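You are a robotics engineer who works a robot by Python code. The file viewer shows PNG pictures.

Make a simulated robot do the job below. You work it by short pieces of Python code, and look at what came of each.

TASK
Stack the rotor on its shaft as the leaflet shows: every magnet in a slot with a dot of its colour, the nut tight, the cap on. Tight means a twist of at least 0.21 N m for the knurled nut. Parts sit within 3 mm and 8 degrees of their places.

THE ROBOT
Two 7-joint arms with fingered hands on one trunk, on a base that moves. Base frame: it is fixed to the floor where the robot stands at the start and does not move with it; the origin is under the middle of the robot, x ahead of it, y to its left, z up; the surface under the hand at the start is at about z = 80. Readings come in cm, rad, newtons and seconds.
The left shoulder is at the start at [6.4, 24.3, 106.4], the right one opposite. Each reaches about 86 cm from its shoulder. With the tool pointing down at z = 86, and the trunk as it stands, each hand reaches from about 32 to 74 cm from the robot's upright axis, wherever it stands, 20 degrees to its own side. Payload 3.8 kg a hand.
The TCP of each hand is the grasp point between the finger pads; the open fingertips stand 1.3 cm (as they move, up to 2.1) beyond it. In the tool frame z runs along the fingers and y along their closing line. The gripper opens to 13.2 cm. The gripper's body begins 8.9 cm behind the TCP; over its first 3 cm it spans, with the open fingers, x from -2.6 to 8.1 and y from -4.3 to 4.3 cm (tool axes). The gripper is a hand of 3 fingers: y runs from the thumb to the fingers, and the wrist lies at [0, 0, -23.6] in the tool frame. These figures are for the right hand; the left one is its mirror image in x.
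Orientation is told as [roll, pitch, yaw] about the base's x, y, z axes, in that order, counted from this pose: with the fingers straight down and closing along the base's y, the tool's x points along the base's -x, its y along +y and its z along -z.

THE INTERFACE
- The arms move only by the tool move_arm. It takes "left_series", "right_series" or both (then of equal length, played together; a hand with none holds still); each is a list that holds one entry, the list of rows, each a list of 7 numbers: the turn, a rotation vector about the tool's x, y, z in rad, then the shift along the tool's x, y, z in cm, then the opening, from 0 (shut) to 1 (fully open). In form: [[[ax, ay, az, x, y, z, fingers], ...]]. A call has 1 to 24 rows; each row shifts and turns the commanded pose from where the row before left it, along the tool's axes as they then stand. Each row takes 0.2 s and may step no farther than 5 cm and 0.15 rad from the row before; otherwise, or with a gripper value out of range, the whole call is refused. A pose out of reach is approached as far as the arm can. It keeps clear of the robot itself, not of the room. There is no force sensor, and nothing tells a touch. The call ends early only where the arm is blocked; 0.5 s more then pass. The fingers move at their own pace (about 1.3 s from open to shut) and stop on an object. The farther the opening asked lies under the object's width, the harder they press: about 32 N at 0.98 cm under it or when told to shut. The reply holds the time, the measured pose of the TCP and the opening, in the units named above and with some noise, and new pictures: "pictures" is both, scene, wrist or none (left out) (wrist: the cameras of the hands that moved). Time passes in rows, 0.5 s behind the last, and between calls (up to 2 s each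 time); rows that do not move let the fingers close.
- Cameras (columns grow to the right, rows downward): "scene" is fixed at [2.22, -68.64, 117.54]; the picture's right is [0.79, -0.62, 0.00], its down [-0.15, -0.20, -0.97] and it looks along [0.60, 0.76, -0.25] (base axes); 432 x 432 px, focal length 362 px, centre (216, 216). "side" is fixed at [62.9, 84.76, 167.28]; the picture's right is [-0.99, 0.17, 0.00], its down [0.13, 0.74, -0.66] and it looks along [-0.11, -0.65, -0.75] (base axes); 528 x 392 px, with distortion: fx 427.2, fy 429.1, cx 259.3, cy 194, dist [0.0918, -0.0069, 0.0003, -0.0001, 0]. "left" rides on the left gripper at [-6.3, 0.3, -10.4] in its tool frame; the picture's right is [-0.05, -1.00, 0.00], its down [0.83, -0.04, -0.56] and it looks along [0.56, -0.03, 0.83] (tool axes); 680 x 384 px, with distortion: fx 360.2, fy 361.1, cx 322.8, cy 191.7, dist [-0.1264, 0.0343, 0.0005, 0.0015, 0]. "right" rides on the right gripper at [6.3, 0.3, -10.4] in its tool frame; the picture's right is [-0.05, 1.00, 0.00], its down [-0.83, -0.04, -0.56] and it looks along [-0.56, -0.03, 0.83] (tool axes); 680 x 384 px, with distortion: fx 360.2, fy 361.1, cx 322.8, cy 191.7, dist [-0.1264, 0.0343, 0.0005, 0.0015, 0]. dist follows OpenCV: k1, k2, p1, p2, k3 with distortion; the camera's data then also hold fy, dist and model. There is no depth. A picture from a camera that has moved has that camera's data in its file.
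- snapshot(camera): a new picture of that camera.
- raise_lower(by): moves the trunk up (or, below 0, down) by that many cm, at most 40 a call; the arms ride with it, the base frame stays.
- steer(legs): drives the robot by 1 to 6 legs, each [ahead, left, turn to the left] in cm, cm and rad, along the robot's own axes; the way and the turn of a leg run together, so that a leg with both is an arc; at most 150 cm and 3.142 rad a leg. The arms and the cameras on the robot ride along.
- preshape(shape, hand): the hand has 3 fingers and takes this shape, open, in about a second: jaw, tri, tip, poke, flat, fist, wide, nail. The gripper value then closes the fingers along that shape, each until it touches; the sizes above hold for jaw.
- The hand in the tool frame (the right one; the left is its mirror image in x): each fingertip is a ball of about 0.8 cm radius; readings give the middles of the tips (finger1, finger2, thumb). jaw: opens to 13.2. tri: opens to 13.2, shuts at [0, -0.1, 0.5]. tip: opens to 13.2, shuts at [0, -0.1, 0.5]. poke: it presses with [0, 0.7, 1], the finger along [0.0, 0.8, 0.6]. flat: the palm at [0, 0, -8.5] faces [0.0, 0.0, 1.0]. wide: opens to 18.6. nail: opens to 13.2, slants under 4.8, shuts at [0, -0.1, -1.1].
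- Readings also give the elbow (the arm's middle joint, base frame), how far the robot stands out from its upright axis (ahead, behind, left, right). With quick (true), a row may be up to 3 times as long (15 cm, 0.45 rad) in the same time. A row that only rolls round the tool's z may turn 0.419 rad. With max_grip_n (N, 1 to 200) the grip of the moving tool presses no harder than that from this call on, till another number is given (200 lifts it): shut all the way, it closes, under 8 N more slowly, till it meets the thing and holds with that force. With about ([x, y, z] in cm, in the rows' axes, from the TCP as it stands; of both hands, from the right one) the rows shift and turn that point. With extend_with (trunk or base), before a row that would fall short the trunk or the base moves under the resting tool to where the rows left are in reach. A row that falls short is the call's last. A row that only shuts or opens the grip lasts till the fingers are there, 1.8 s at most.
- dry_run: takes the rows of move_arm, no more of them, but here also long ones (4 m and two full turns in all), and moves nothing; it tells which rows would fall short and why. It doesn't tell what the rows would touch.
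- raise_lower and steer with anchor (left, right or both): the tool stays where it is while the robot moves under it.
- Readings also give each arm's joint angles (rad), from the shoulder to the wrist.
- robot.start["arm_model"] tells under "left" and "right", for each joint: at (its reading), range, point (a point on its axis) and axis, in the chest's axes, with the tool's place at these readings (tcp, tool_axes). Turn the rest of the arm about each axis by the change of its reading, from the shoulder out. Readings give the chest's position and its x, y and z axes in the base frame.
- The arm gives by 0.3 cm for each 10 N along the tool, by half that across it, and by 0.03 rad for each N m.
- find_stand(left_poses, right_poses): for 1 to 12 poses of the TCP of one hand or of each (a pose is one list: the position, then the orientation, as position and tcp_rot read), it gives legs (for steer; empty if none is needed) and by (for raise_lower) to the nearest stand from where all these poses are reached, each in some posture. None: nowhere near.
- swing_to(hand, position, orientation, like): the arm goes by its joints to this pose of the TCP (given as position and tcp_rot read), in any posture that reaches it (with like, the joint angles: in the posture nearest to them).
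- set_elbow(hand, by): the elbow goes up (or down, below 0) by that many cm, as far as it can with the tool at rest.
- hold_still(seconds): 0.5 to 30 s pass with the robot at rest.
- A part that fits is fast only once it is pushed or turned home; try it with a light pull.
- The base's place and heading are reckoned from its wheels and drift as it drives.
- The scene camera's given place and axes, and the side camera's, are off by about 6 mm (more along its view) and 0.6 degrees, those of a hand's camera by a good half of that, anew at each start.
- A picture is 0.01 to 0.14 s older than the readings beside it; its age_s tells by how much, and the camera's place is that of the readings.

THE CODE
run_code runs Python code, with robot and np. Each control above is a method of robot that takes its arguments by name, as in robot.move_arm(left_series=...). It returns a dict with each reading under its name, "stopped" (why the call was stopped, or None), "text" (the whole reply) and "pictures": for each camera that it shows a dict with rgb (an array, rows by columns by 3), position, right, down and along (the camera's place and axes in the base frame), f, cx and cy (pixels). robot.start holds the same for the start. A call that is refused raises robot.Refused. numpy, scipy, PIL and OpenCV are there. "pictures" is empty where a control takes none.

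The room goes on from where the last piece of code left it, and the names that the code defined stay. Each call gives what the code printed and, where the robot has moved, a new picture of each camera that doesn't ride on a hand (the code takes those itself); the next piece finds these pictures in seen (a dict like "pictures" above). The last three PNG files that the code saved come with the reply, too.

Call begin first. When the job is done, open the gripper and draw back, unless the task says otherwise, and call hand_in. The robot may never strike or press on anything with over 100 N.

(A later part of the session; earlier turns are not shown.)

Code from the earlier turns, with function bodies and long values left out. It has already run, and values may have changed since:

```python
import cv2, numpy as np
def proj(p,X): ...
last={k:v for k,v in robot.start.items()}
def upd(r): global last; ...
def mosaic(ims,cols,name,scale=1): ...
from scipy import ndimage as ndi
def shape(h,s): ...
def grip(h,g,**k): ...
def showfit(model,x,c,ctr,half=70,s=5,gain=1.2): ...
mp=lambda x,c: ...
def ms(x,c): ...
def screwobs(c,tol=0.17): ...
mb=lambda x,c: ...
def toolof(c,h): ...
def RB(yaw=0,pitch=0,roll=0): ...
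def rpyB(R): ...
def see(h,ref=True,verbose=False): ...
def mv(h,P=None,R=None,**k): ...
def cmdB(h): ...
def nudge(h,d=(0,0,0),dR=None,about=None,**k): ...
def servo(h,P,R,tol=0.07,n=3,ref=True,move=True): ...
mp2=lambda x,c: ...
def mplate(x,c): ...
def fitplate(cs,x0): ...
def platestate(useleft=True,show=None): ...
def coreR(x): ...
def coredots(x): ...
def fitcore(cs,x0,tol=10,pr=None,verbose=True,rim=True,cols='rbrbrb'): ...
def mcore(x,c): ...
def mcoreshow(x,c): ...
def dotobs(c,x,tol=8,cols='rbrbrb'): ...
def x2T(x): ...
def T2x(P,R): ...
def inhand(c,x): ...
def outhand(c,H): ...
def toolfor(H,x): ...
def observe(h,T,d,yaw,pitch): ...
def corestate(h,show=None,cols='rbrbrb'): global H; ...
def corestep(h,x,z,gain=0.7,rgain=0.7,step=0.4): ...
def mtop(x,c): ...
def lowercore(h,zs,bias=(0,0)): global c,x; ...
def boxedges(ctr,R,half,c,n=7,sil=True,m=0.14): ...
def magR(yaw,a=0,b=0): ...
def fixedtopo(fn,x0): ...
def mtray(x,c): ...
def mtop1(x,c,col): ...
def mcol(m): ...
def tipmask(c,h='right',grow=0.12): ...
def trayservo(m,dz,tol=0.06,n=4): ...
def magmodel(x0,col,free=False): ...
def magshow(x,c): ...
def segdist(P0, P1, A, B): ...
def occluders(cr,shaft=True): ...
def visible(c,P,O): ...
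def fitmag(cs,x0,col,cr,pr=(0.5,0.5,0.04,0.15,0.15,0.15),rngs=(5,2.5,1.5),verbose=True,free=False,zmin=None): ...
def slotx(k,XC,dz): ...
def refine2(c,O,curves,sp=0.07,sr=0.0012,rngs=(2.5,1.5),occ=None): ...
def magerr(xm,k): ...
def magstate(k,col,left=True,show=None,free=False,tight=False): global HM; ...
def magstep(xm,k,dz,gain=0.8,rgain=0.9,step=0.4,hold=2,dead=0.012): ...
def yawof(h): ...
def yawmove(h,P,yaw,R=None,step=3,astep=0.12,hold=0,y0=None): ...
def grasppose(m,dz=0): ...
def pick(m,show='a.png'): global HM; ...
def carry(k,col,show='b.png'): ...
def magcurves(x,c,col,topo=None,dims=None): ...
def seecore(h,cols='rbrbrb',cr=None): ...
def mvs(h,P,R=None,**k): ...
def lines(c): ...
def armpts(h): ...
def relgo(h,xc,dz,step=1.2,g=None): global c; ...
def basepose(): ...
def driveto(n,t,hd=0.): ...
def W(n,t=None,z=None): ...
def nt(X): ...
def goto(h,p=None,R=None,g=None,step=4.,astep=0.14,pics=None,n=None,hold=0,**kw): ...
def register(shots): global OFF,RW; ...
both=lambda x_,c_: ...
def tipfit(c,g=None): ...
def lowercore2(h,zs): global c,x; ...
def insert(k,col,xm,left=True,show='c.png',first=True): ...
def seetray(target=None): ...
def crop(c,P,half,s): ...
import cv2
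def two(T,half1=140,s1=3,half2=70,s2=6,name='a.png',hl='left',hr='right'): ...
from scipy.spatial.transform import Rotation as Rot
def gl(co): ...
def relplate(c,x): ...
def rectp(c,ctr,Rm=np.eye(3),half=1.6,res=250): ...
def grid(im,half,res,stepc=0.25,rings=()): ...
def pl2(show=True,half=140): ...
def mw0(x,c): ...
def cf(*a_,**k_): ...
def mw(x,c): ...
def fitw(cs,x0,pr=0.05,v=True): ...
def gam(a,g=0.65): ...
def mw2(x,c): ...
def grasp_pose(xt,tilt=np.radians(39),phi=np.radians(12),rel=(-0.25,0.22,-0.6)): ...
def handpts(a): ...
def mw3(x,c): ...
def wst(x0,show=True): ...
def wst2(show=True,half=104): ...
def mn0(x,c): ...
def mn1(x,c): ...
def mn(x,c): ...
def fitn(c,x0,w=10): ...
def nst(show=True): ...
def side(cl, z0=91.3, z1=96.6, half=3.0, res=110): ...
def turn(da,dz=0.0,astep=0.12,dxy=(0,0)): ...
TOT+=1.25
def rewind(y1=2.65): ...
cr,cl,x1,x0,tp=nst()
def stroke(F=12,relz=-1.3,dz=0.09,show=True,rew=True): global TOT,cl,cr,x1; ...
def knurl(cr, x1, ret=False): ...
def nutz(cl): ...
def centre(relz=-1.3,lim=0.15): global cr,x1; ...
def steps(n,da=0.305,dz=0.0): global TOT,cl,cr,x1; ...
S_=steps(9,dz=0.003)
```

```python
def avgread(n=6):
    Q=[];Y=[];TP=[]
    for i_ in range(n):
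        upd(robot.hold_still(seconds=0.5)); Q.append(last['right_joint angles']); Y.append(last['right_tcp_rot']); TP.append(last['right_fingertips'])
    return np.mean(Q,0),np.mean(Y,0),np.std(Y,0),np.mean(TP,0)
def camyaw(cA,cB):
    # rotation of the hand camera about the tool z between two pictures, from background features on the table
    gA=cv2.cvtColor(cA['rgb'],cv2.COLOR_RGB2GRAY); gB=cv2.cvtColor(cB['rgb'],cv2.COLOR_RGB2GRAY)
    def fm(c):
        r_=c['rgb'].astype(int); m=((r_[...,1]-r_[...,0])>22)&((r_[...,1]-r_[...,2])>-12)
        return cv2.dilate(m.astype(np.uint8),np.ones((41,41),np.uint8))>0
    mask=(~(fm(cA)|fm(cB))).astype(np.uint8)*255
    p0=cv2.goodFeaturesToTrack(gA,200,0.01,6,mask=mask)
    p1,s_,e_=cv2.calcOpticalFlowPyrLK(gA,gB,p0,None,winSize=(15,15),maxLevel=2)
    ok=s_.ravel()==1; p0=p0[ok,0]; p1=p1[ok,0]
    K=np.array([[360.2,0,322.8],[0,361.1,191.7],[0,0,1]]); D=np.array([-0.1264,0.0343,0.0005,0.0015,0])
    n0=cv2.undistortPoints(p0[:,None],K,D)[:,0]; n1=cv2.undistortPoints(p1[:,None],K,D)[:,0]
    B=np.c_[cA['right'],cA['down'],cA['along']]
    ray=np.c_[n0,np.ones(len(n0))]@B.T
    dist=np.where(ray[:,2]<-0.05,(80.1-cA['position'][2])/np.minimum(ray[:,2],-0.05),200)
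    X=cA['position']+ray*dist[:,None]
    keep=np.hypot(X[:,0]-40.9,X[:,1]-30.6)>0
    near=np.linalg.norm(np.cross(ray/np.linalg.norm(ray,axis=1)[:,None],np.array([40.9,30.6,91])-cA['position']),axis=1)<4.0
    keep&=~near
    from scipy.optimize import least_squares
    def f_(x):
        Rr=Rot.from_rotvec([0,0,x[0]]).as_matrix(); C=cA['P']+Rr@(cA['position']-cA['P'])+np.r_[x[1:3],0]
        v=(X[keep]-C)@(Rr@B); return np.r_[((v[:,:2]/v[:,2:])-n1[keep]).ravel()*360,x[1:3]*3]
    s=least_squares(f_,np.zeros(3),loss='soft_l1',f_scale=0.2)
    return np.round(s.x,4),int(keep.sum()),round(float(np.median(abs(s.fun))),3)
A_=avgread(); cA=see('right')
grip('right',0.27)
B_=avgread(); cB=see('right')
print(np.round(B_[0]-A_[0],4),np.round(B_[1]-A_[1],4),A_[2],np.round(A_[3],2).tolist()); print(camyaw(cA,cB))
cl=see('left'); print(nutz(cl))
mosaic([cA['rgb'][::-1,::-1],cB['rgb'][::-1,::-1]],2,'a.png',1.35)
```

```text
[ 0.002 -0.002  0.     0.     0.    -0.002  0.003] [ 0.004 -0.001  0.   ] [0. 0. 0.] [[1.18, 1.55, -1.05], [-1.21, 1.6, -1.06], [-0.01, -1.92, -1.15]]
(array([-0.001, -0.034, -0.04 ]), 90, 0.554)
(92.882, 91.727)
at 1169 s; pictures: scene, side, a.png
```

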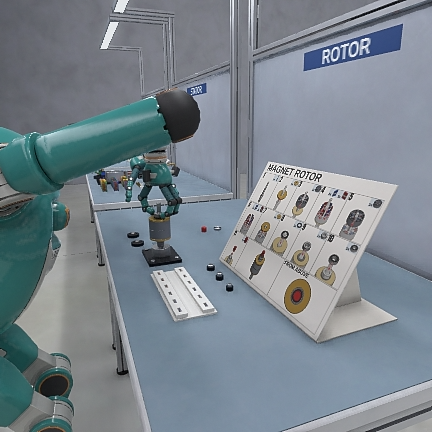

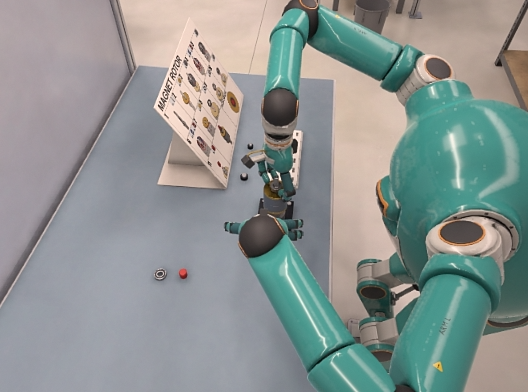

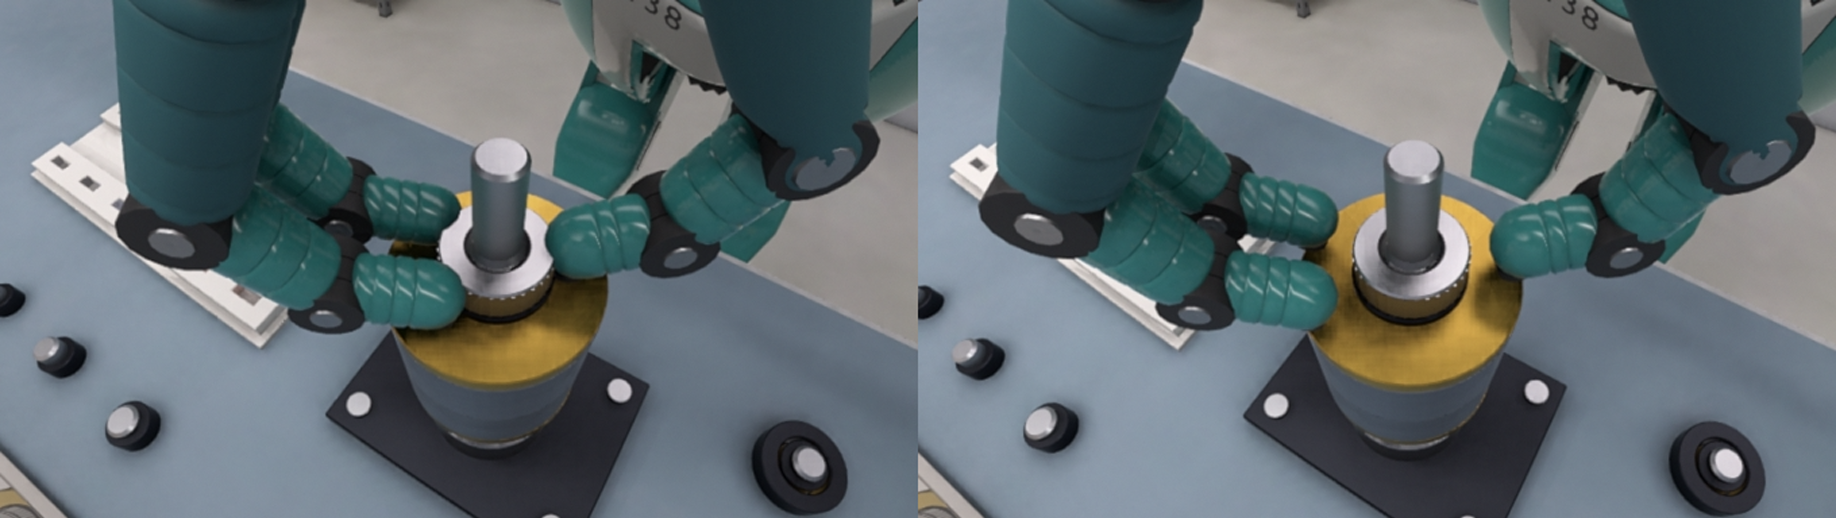

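```python
rewind()
centre(-1.28)
grip('right',0.0,max_grip_n=18)
S_=steps(5,dz=0.003)
cl=see('left')
a=side(cl,91.3,94.3,2.2,200); 
mosaic([a],1,'b.png'); mosaic([gam(s_,.8) for s_ in S_],1,'a.png',1.7)
```

```text
rel [ 0.029  0.003 -1.23 ] d [ 0.01 -0.01 -0.03] P [40.89 30.69 91.88]
TOT 21.03 yaw 2.637 cmd 2.650 [3.89, 4.64, -2.91, 0.41] [ 0.093 -0.039 -1.361] 1.95 
TOT 21.34 yaw 2.326 cmd 2.345 [4.21, 1.8, -2.81, 0.31] [ 0.121 -0.062 -1.371] 1.85 
TOT 21.64 yaw 2.023 cmd 2.040 [-4.89, 2.24, -1.32, 0.32] [ 0.045 -0.055 -1.249] 1.81 
TOT 21.95 yaw 1.722 cmd 1.735 [4.26, 5.85, -2.52, 0.7] [ 0.068 -0.055 -1.335] 1.81 (92.873, 91.909)
TOT 22.25 yaw 1.413 cmd 1.430 [4.26, 4.7, -2.47, 0.67] [ 0.075 -0.046 -1.334] 1.81 (93.091, 91.882)
TOT 22.56 yaw 1.108 cmd 1.125 [4.42, 1.55, -2.41, 0.57] [ 0.056 -0.054 -1.309] 1.84
at 1186 s; pictures: scene, side, b.png, a.png
```

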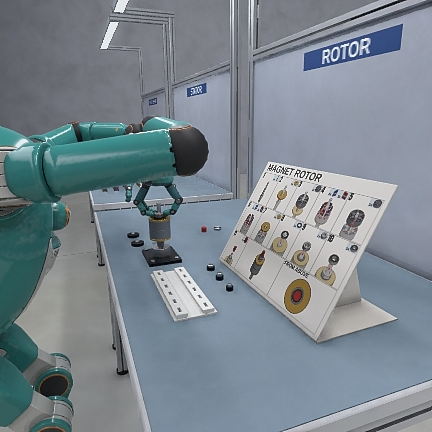

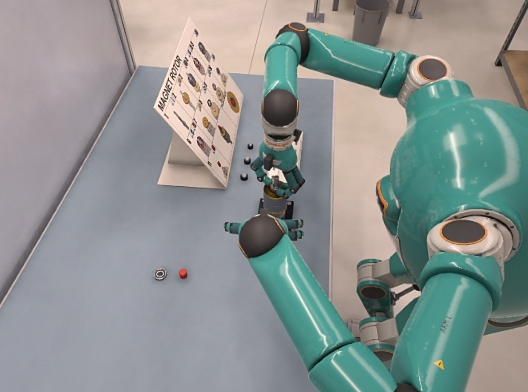

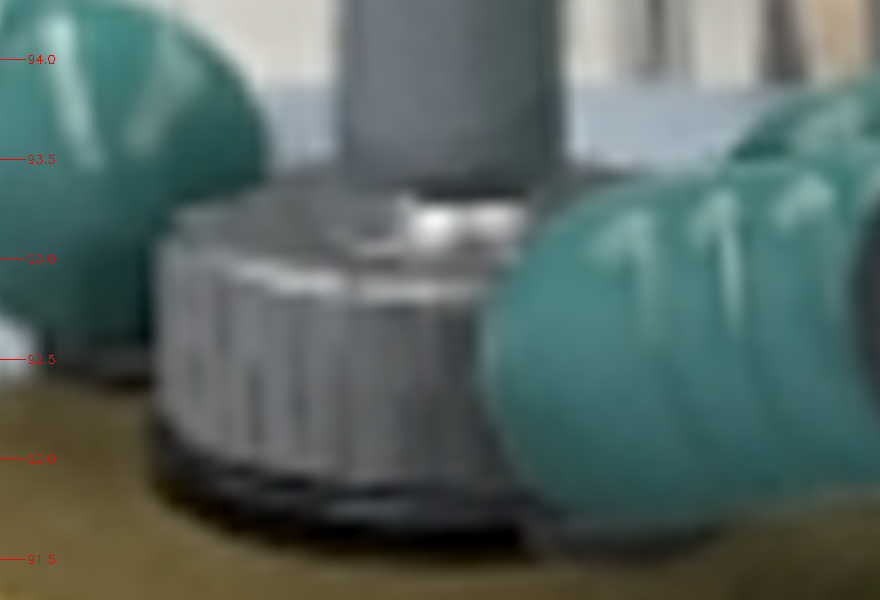

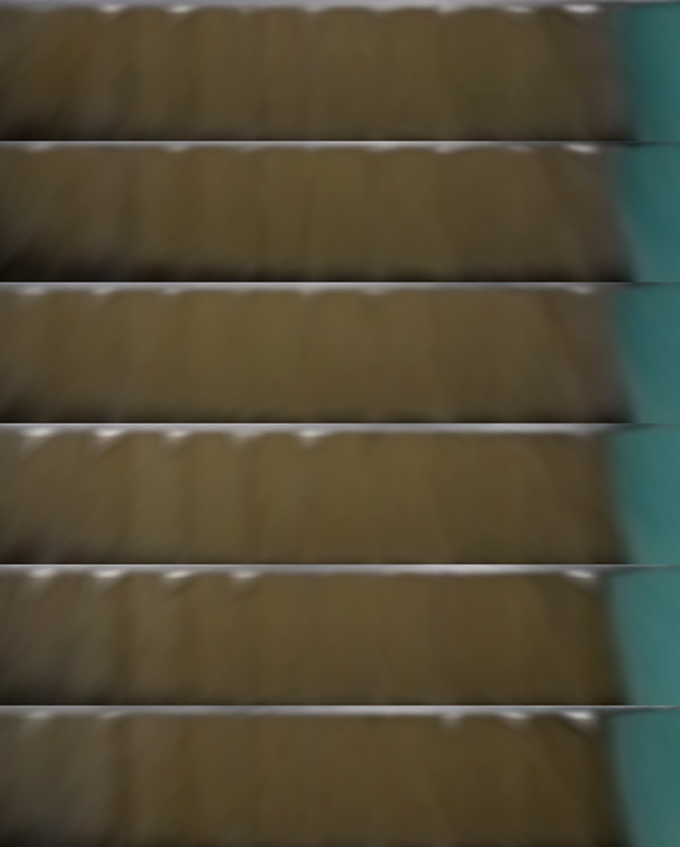

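```python
S_=steps(6,dz=0.003)
mosaic([gam(s_,.8) for s_ in S_],1,'a.png',1.7)
```

```text
TOT 22.56 yaw 1.108 cmd 1.125 [4.47, 2.46, -2.78, 0.71] [ 0.07  -0.053 -1.332] 1.84 
TOT 22.86 yaw 0.804 cmd 0.820 [-4.99, 2.42, -2.51, 0.46] [ 0.084 -0.057 -1.356] 1.84 
TOT 23.17 yaw 0.500 cmd 0.515 [4.42, 0.95, -1.46, 0.22] [ 0.09  -0.057 -1.389] 1.84 
TOT 23.47 yaw 0.198 cmd 0.210 [-3.33, 0.1, -2.34, 0.28] [ 0.132 -0.051 -1.456] 1.78 
TOT 23.78 yaw -0.107 cmd -0.095 [1.23, 0.19, -2.62, 0.23] [ 0.127 -0.048 -1.404] 1.8 
TOT 24.08 yaw -0.411 cmd -0.400 [-3.93, 2.72, -0.71, 0.43] [ 0.029 -0.052 -1.278] 1.77 
TOT 24.39 yaw -0.718 cmd -0.705 [-3.16, 2.0, -0.24, 0.35] [ 0.03  -0.054 -1.32 ] 1.77
at 1193 s; pictures: scene, side, a.png
```

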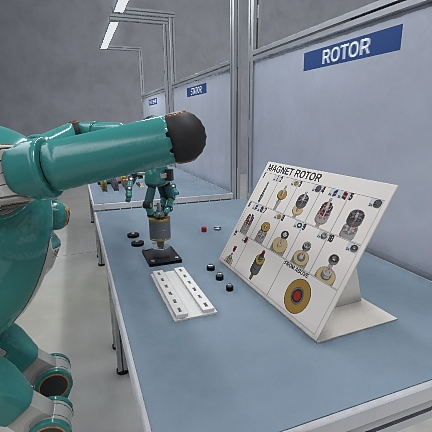

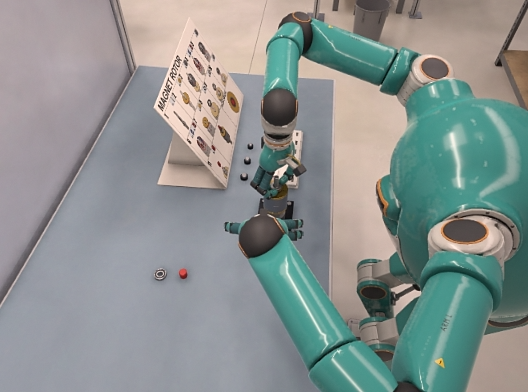

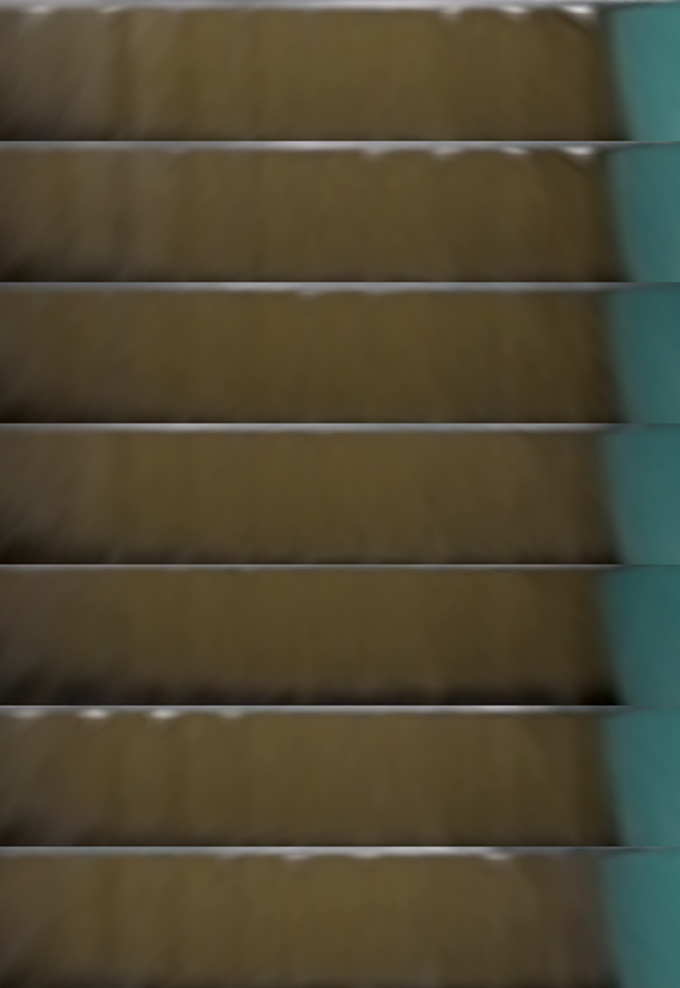

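```python
S_=steps(3,dz=0.002)
cl=see('left'); a=side(cl,91.3,94.3,2.2,200)
S_+=steps(3,dz=0.002)[1:]
mosaic([a],1,'b.png'); mosaic([gam(s_,.8) for s_ in S_],1,'a.png',1.7)
```

```text
TOT 24.39 yaw -0.718 cmd -0.705 [-3.17, 1.97, -0.06, 0.39] [ 0.023 -0.056 -1.312] 1.77 
TOT 24.69 yaw -1.018 cmd -1.010 [-3.69, 0.4, 0.02, 0.34] [ 0.031 -0.054 -1.333] 1.78 
TOT 25.00 yaw -1.326 cmd -1.315 [-2.43, 0.47, 2.36, 0.3] [-0.059 -0.041 -1.194] 1.77 
TOT 25.30 yaw -1.627 cmd -1.620 [4.39, 2.88, -2.76, 0.06] [-0.097 -0.052 -1.324] 1.74 (93.091, 91.718)
TOT 25.30 yaw -1.627 cmd -1.620 [4.24, 2.02, -4.55, 0.15] [-0.096 -0.056 -1.285] 1.74 (93.091, 91.718)
TOT 25.61 yaw -1.931 cmd -1.925 [-3.53, 4.32, -0.23, 0.04] [-0.162 -0.053 -1.26 ] 1.73 
TOT 25.91 yaw -2.242 cmd -2.230 [1.19, 4.24, 0.42, 0.1] [-0.256 -0.061 -1.254] 1.72 
TOT 26.22 yaw -2.545 cmd -2.535 [0.0, 1.01, -2.16, 0.22] [-0.245 -0.061 -0.832] 1.62
at 1201 s; pictures: scene, side, b.png, a.png
```

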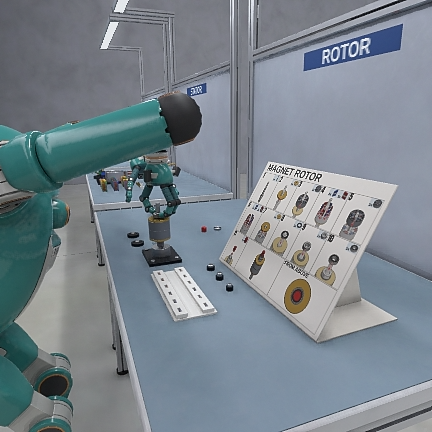

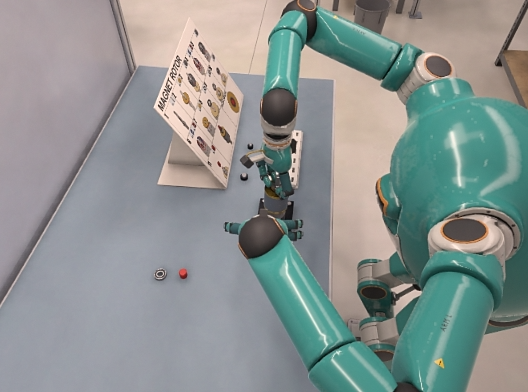

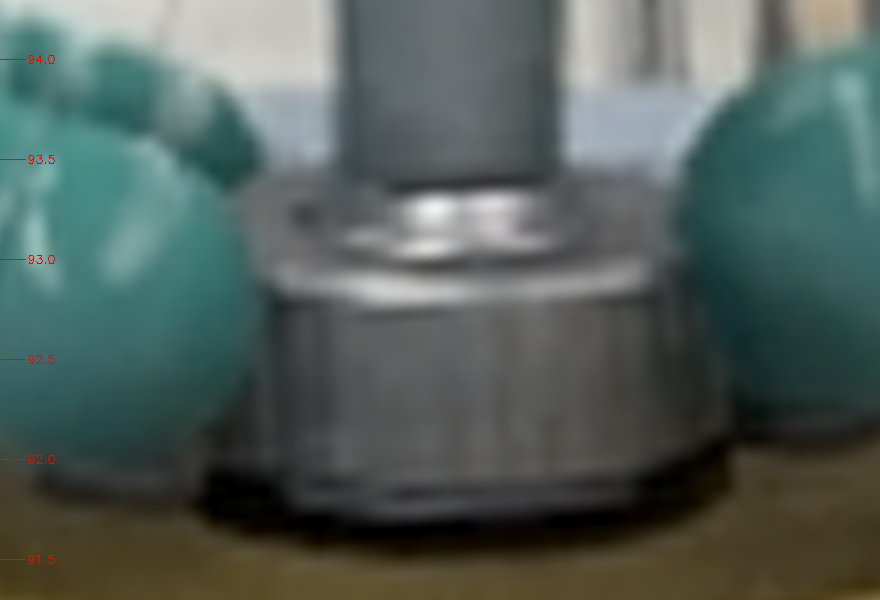

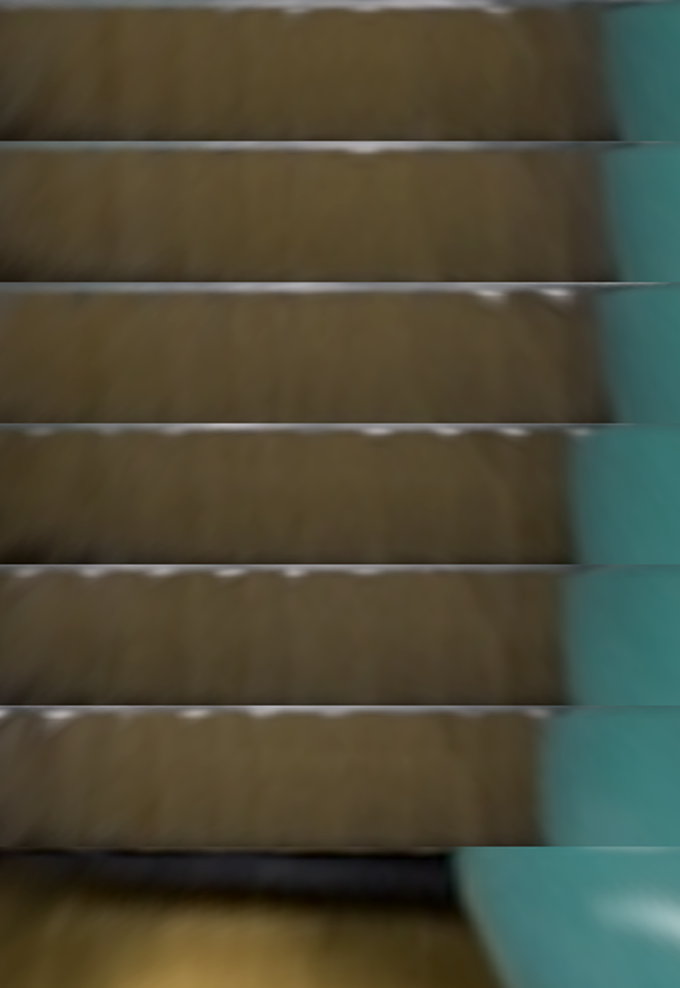

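```python
cA=see('right'); qA=np.array(last['right_joint angles']); yA=np.array(last['right_tcp_rot']); print(last['right_fingertips'],last['right_position'])
grip('right',0.27)
upd(robot.hold_still(seconds=0.5))
cB=see('right'); print(np.round(np.array(last['right_joint angles'])-qA,4),np.array(last['right_tcp_rot'])-yA,last['right_position']); print(camyaw(cA,cB))
a=crop(cA,[40.94,30.6,93],105,4)[::-1,::-1]; b=crop(cB,[40.94,30.6,93],105,4)[::-1,::-1]
mosaic([gam(a,.8),gam(b,.8)],2,'a.png')
```

```text
[[1.17, 1.16, -1.19], [-1.21, 1.8, -1.0], [-0.01, -1.96, -1.2]] [47.82, 17.37, 91.96]
[0.    0.    0.    0.005 0.    0.002 0.007] [-0.001  0.001 -0.002] [47.71, 17.51, 91.83]
(array([-0.004, -0.259, -0.041]), 84, 0.257)
at 1203 s; pictures: scene, side, a.png
```

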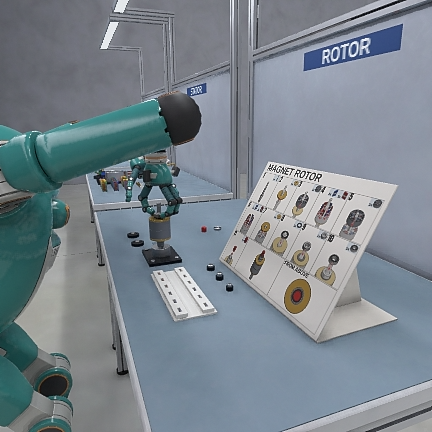

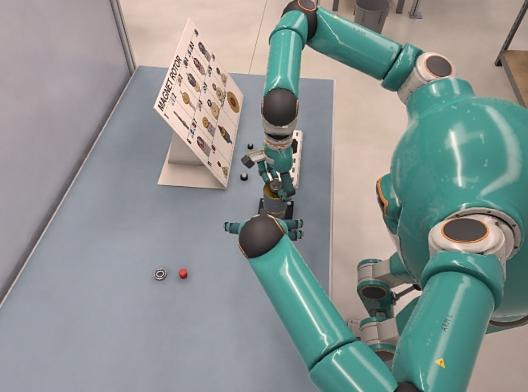

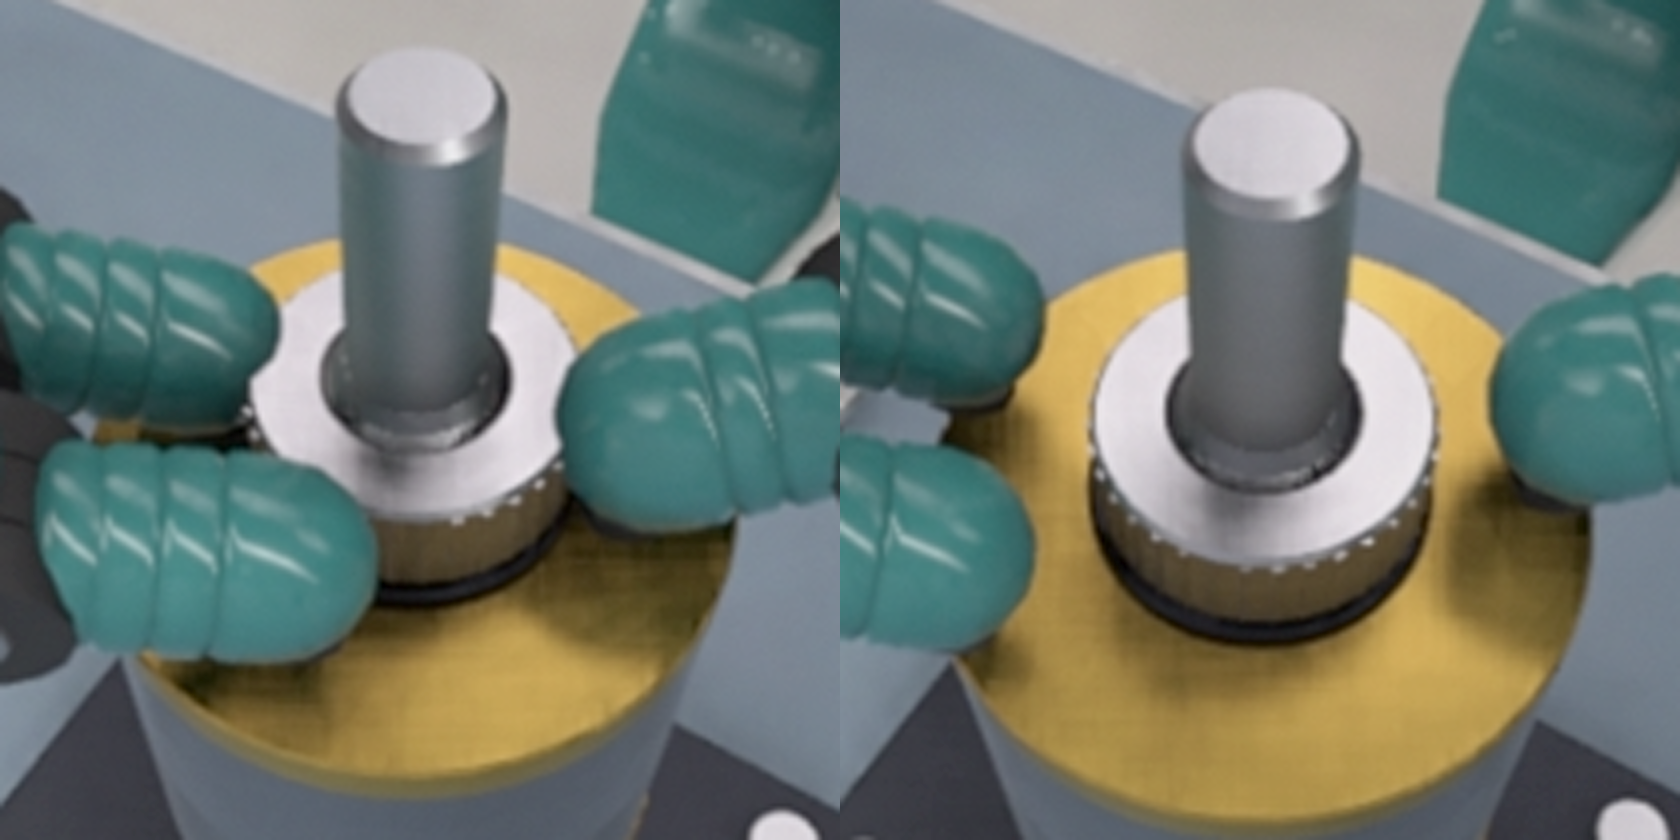

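```python
nudge('right',[0,0,5.5],step=1.0)
rewind(1.75)
shape('right','jaw')
grip('right',0.29,max_grip_n=200)
P_,R_=cmdB('right')
mv('right',[P_[0],P_[1],93.6],R_,step=0.8)
def fitj(cr): return fitn(cr,np.array([40.93,30.62,93.17,0,0]),30)
cr=see('right'); x1=fitj(cr); print(x1,relplate(cr,x1),cr['P'],cr['tips'].tolist())
cl=see('left')
a=side(cl,91.0,95.2,4.0,110); b=showfit(mn,x1,cr,x1[:3],half=77,s=3)
mosaic([a],1,'b.png',1.5); mosaic([gam(b)],1,'a.png',1.5)
```

```text
[40.805 30.605 92.929  0.059  0.   ] (array([-0.017, -0.057,  1.044]), array([ 0.063,  0.01 , -0.998])) [40.751 30.585 93.973] [[1.2, 2.63, 0.54], [-1.23, 2.71, 0.55], [0.1, -2.82, 0.42]]
at 1217 s; pictures: scene, side, b.png, a.png
```

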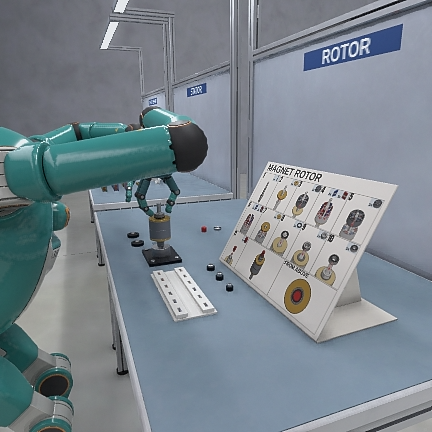

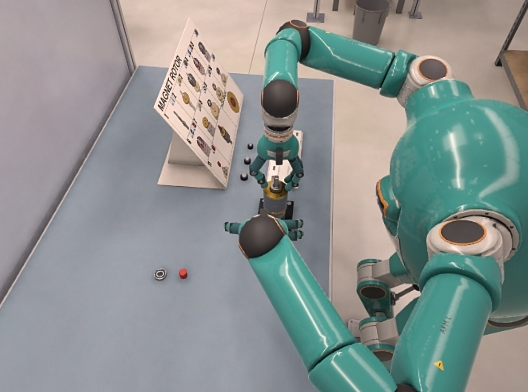

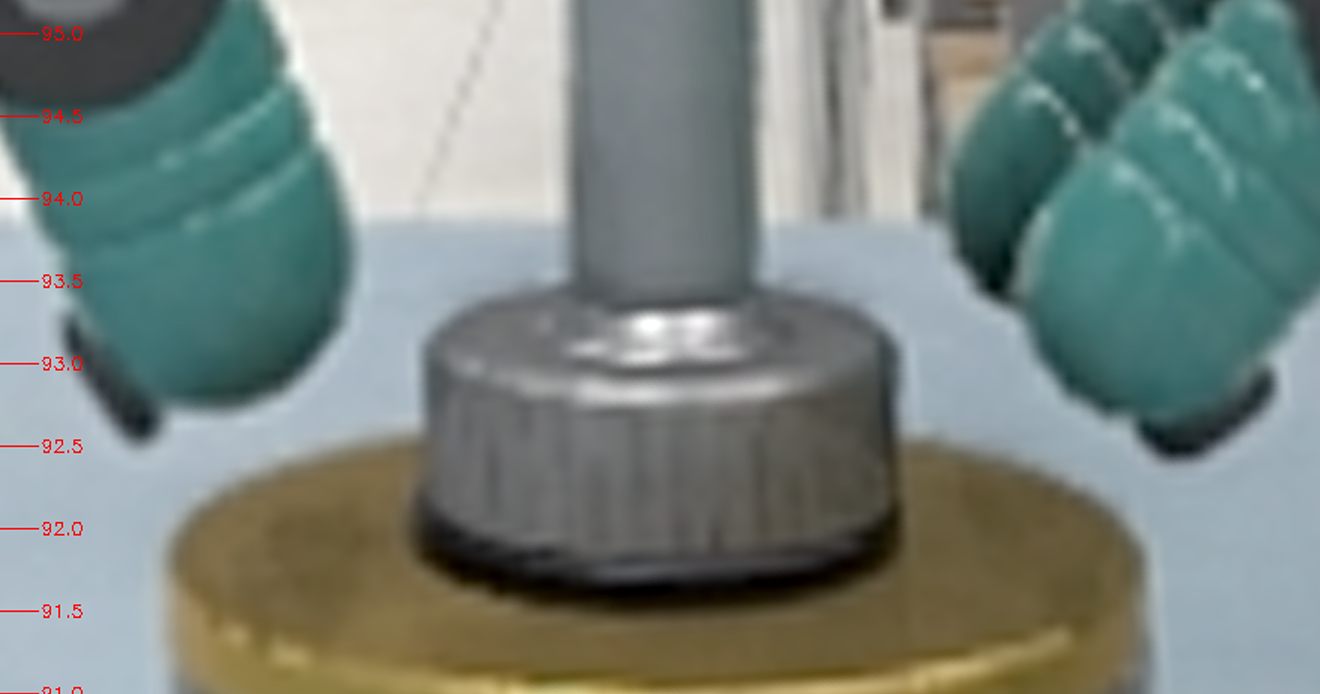

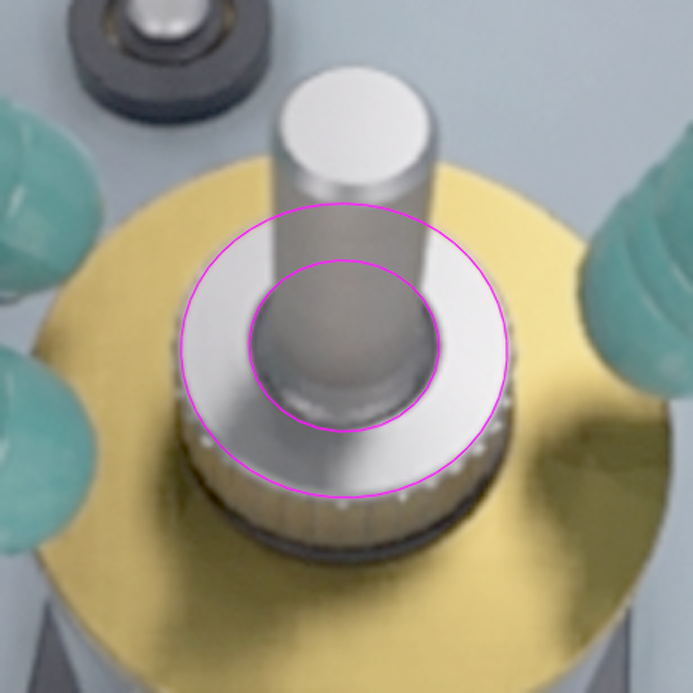

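```python
def fitj(cr):
    x0=np.array([40.93,30.62,93.15,0,0])
    return cf(mn,x0,[cr],rngs=(8,4,2),verbose=False,prior=lambda x:np.r_[(x[2]-93.15)*40,x[3:5]*200])
x1=fitj(cr); rel=relplate(cr,x1)[0]; print(x1,rel)
d=cr['R']@((rel-np.array([0,0.02,0]))*np.array([0.7,0.7,0]))
nudge('right',[d[0],d[1],-0.58],step=0.2)
cr=see('right'); x1=fitj(cr); print(relplate(cr,x1),cr['P'],knurl(cr,x1),rpyB(cr['R']))
cl=see('left'); a0=side(cl,91.0,95.2,4.0,110)
PA,RA=cmdB('right'); cA0=cr
grip('right',0.0,max_grip_n=30)
def fine(n,da=0.07):
    global cr,x1,TOT
    S_=[]
    for i_ in range(n+1):
        if i_: turn(da,0,astep=0.07); TOT+=da
        cr=see('right'); x1=fitj(cr); k_,im=knurl(cr,x1,True); S_.append(im)
        y_=rpyB(cr['R'])[0]; yc=rpyB(cmdB('right')[1])[0]
        print('cmd %.3f lag %.4f q7 %.3f'%(yc,y_-yc,last['right_joint angles'][6]),k_,relplate(cr,x1)[0],last['right_width'],np.round(cr['tips'][:,1],2))
    return S_
S_=fine(6)
cl=see('left'); a1=side(cl,91.0,95.2,4.0,110)
mosaic([a0,a1],2,'b.png'); mosaic([gam(s_,.8) for s_ in S_],1,'a.png',1.7)
```

```text
[40.809 30.551 93.034  0.     0.   ] [ 0.037 -0.052  0.939]
(array([-0.041,  0.082,  0.371]), array([ 0.007, -0.001, -1.   ])) [40.987 30.535 93.369] [-4.52, 5.36, -0.11, 0.99] [ 1.735  0.007 -0.   ]
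cmd 1.750 lag -0.0144 q7 -1.669 [-4.66, 5.24, -0.34, 0.87] [0.045 0.002 0.228] 1.91 [ 1.56  1.62 -2.09]
cmd 1.680 lag -0.0120 q7 -1.607 [-3.17, 4.79, 0.94, 0.83] [0.054 0.086 0.188] 1.99 [ 1.61  1.61 -1.86]
cmd 1.610 lag -0.0156 q7 -1.534 [0.42, 6.36, 4.27, 1.12] [-0.018  0.106  0.233] 1.99 [ 1.61  1.72 -1.72]
cmd 1.540 lag -0.0172 q7 -1.463 [3.53, 4.43, -2.53, 0.73] [-0.047  0.153  0.297] 2.04 [ 1.61  1.72 -1.71]
DEV right [ 0.047 -0.131  0.88 ] 0.013
cmd 1.470 lag -0.0097 q7 -1.400 [-3.24, 5.0, -0.26, 0.67] [-0.117 -0.053  0.726] 1.81 [ 1.18  1.35 -1.29]
DEV right [ 0.026 -0.096  0.88 ] 0.012
cmd 1.400 lag -0.0093 q7 -1.330 [-3.11, 2.5, 0.52, 0.84] [-0.136 -0.053  0.759] 1.84 [ 1.18  1.35 -1.29]
DEV right [-0.023 -0.142  0.91 ] 0.011
cmd 1.330 lag -0.0071 q7 -1.258 [-3.03, 4.6, 0.77, 0.95] [-0.171 -0.053  0.839] 1.84 [ 1.18  1.35 -1.29]
at 1224 s; pictures: scene, side, b.png, a.png
```

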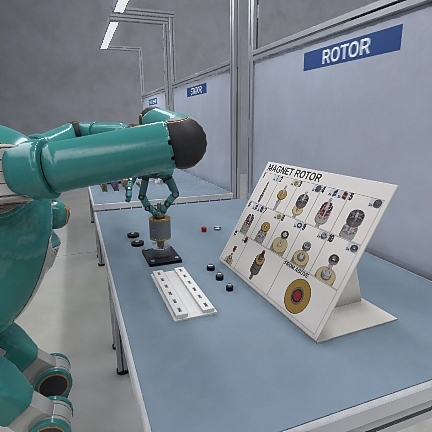

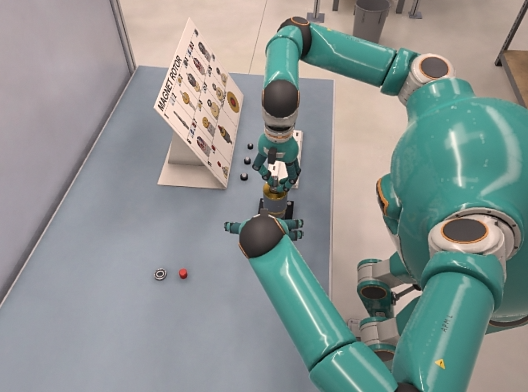

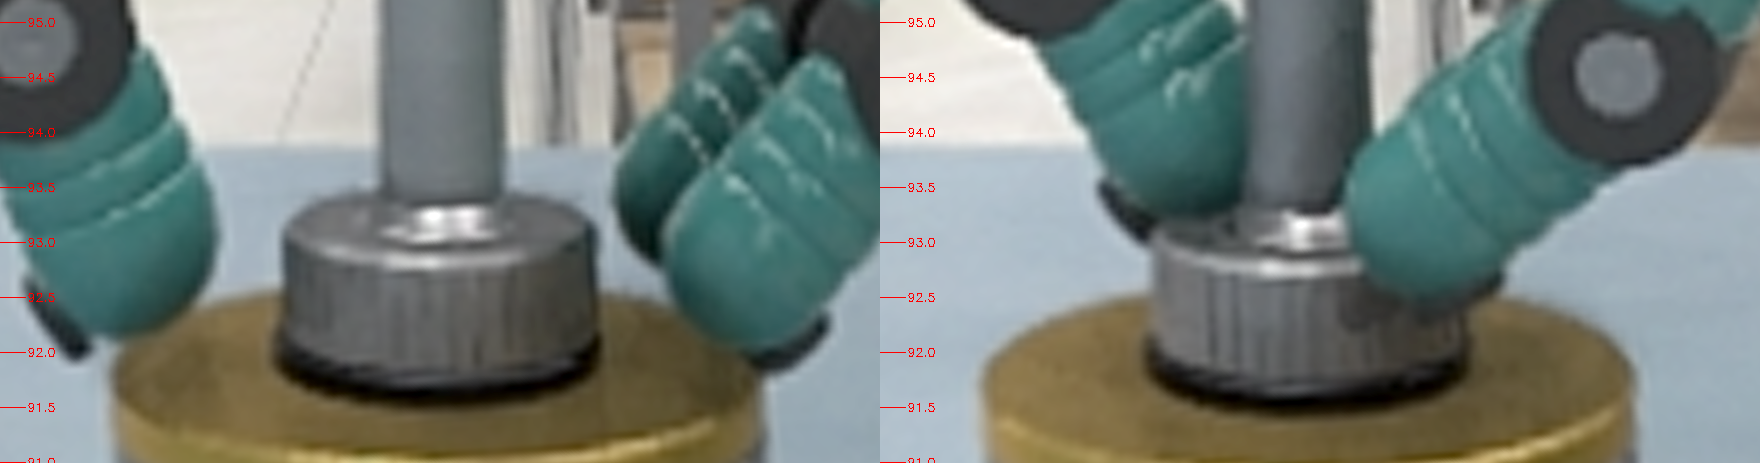

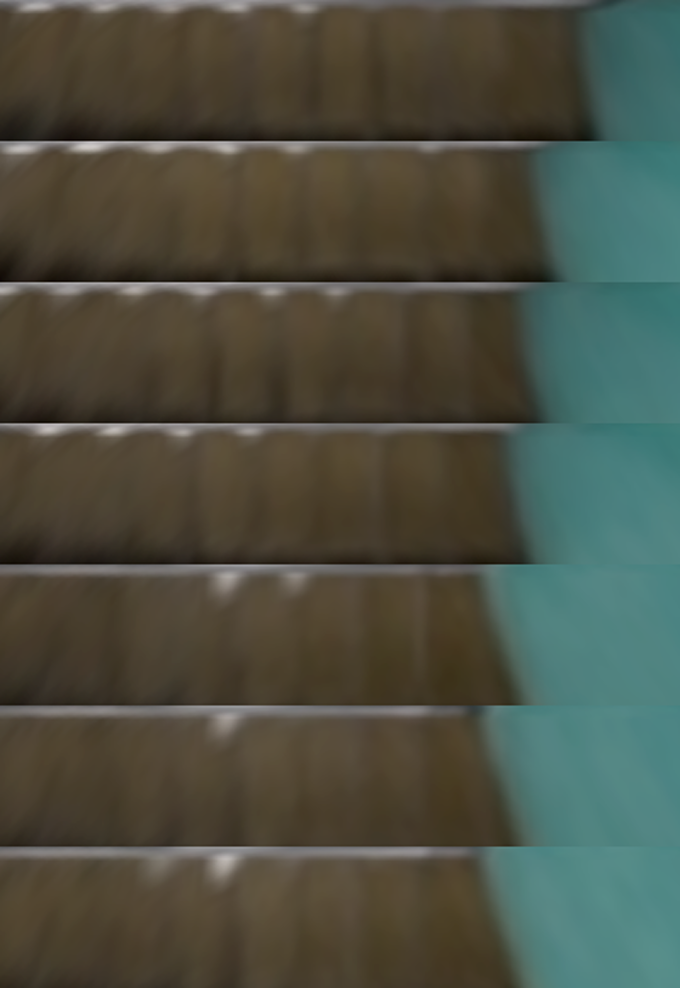

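```python
clA=see('left'); cA=see('right'); qA=np.array(last['right_joint angles'])
nudge('right',[0,0,0.6],step=0.3)
grip('right',0.29)
mv('right',PA,RA,step=0.3)
cr=see('right'); x1=fitj(cr); print(relplate(cr,x1),cr['P'],knurl(cr,x1),rpyB(cr['R']))
cl=see('left')
a=crop(clA,[40.94,30.6,87.5],110,4)[::-1,::-1]; b=crop(cl,[40.94,30.6,87.5],110,4)[::-1,::-1]
mosaic([gam(a,.7),gam(b,.7)],2,'a.png')
a=crop(cA0,[40.94,30.6,93],105,4)[::-1,::-1]; b=crop(cr,[40.94,30.6,93],105,4)[::-1,::-1]
mosaic([gam(a,.8),gam(b,.8)],2,'b.png')
```

```text
(array([-0.018,  0.073,  0.319]), array([ 0.004, -0.002, -1.   ])) [40.879 30.574 93.375] [4.38, 5.19, -0.72, 0.32] [ 1.735  0.003 -0.002]
at 1227 s; pictures: scene, side, a.png, b.png
```

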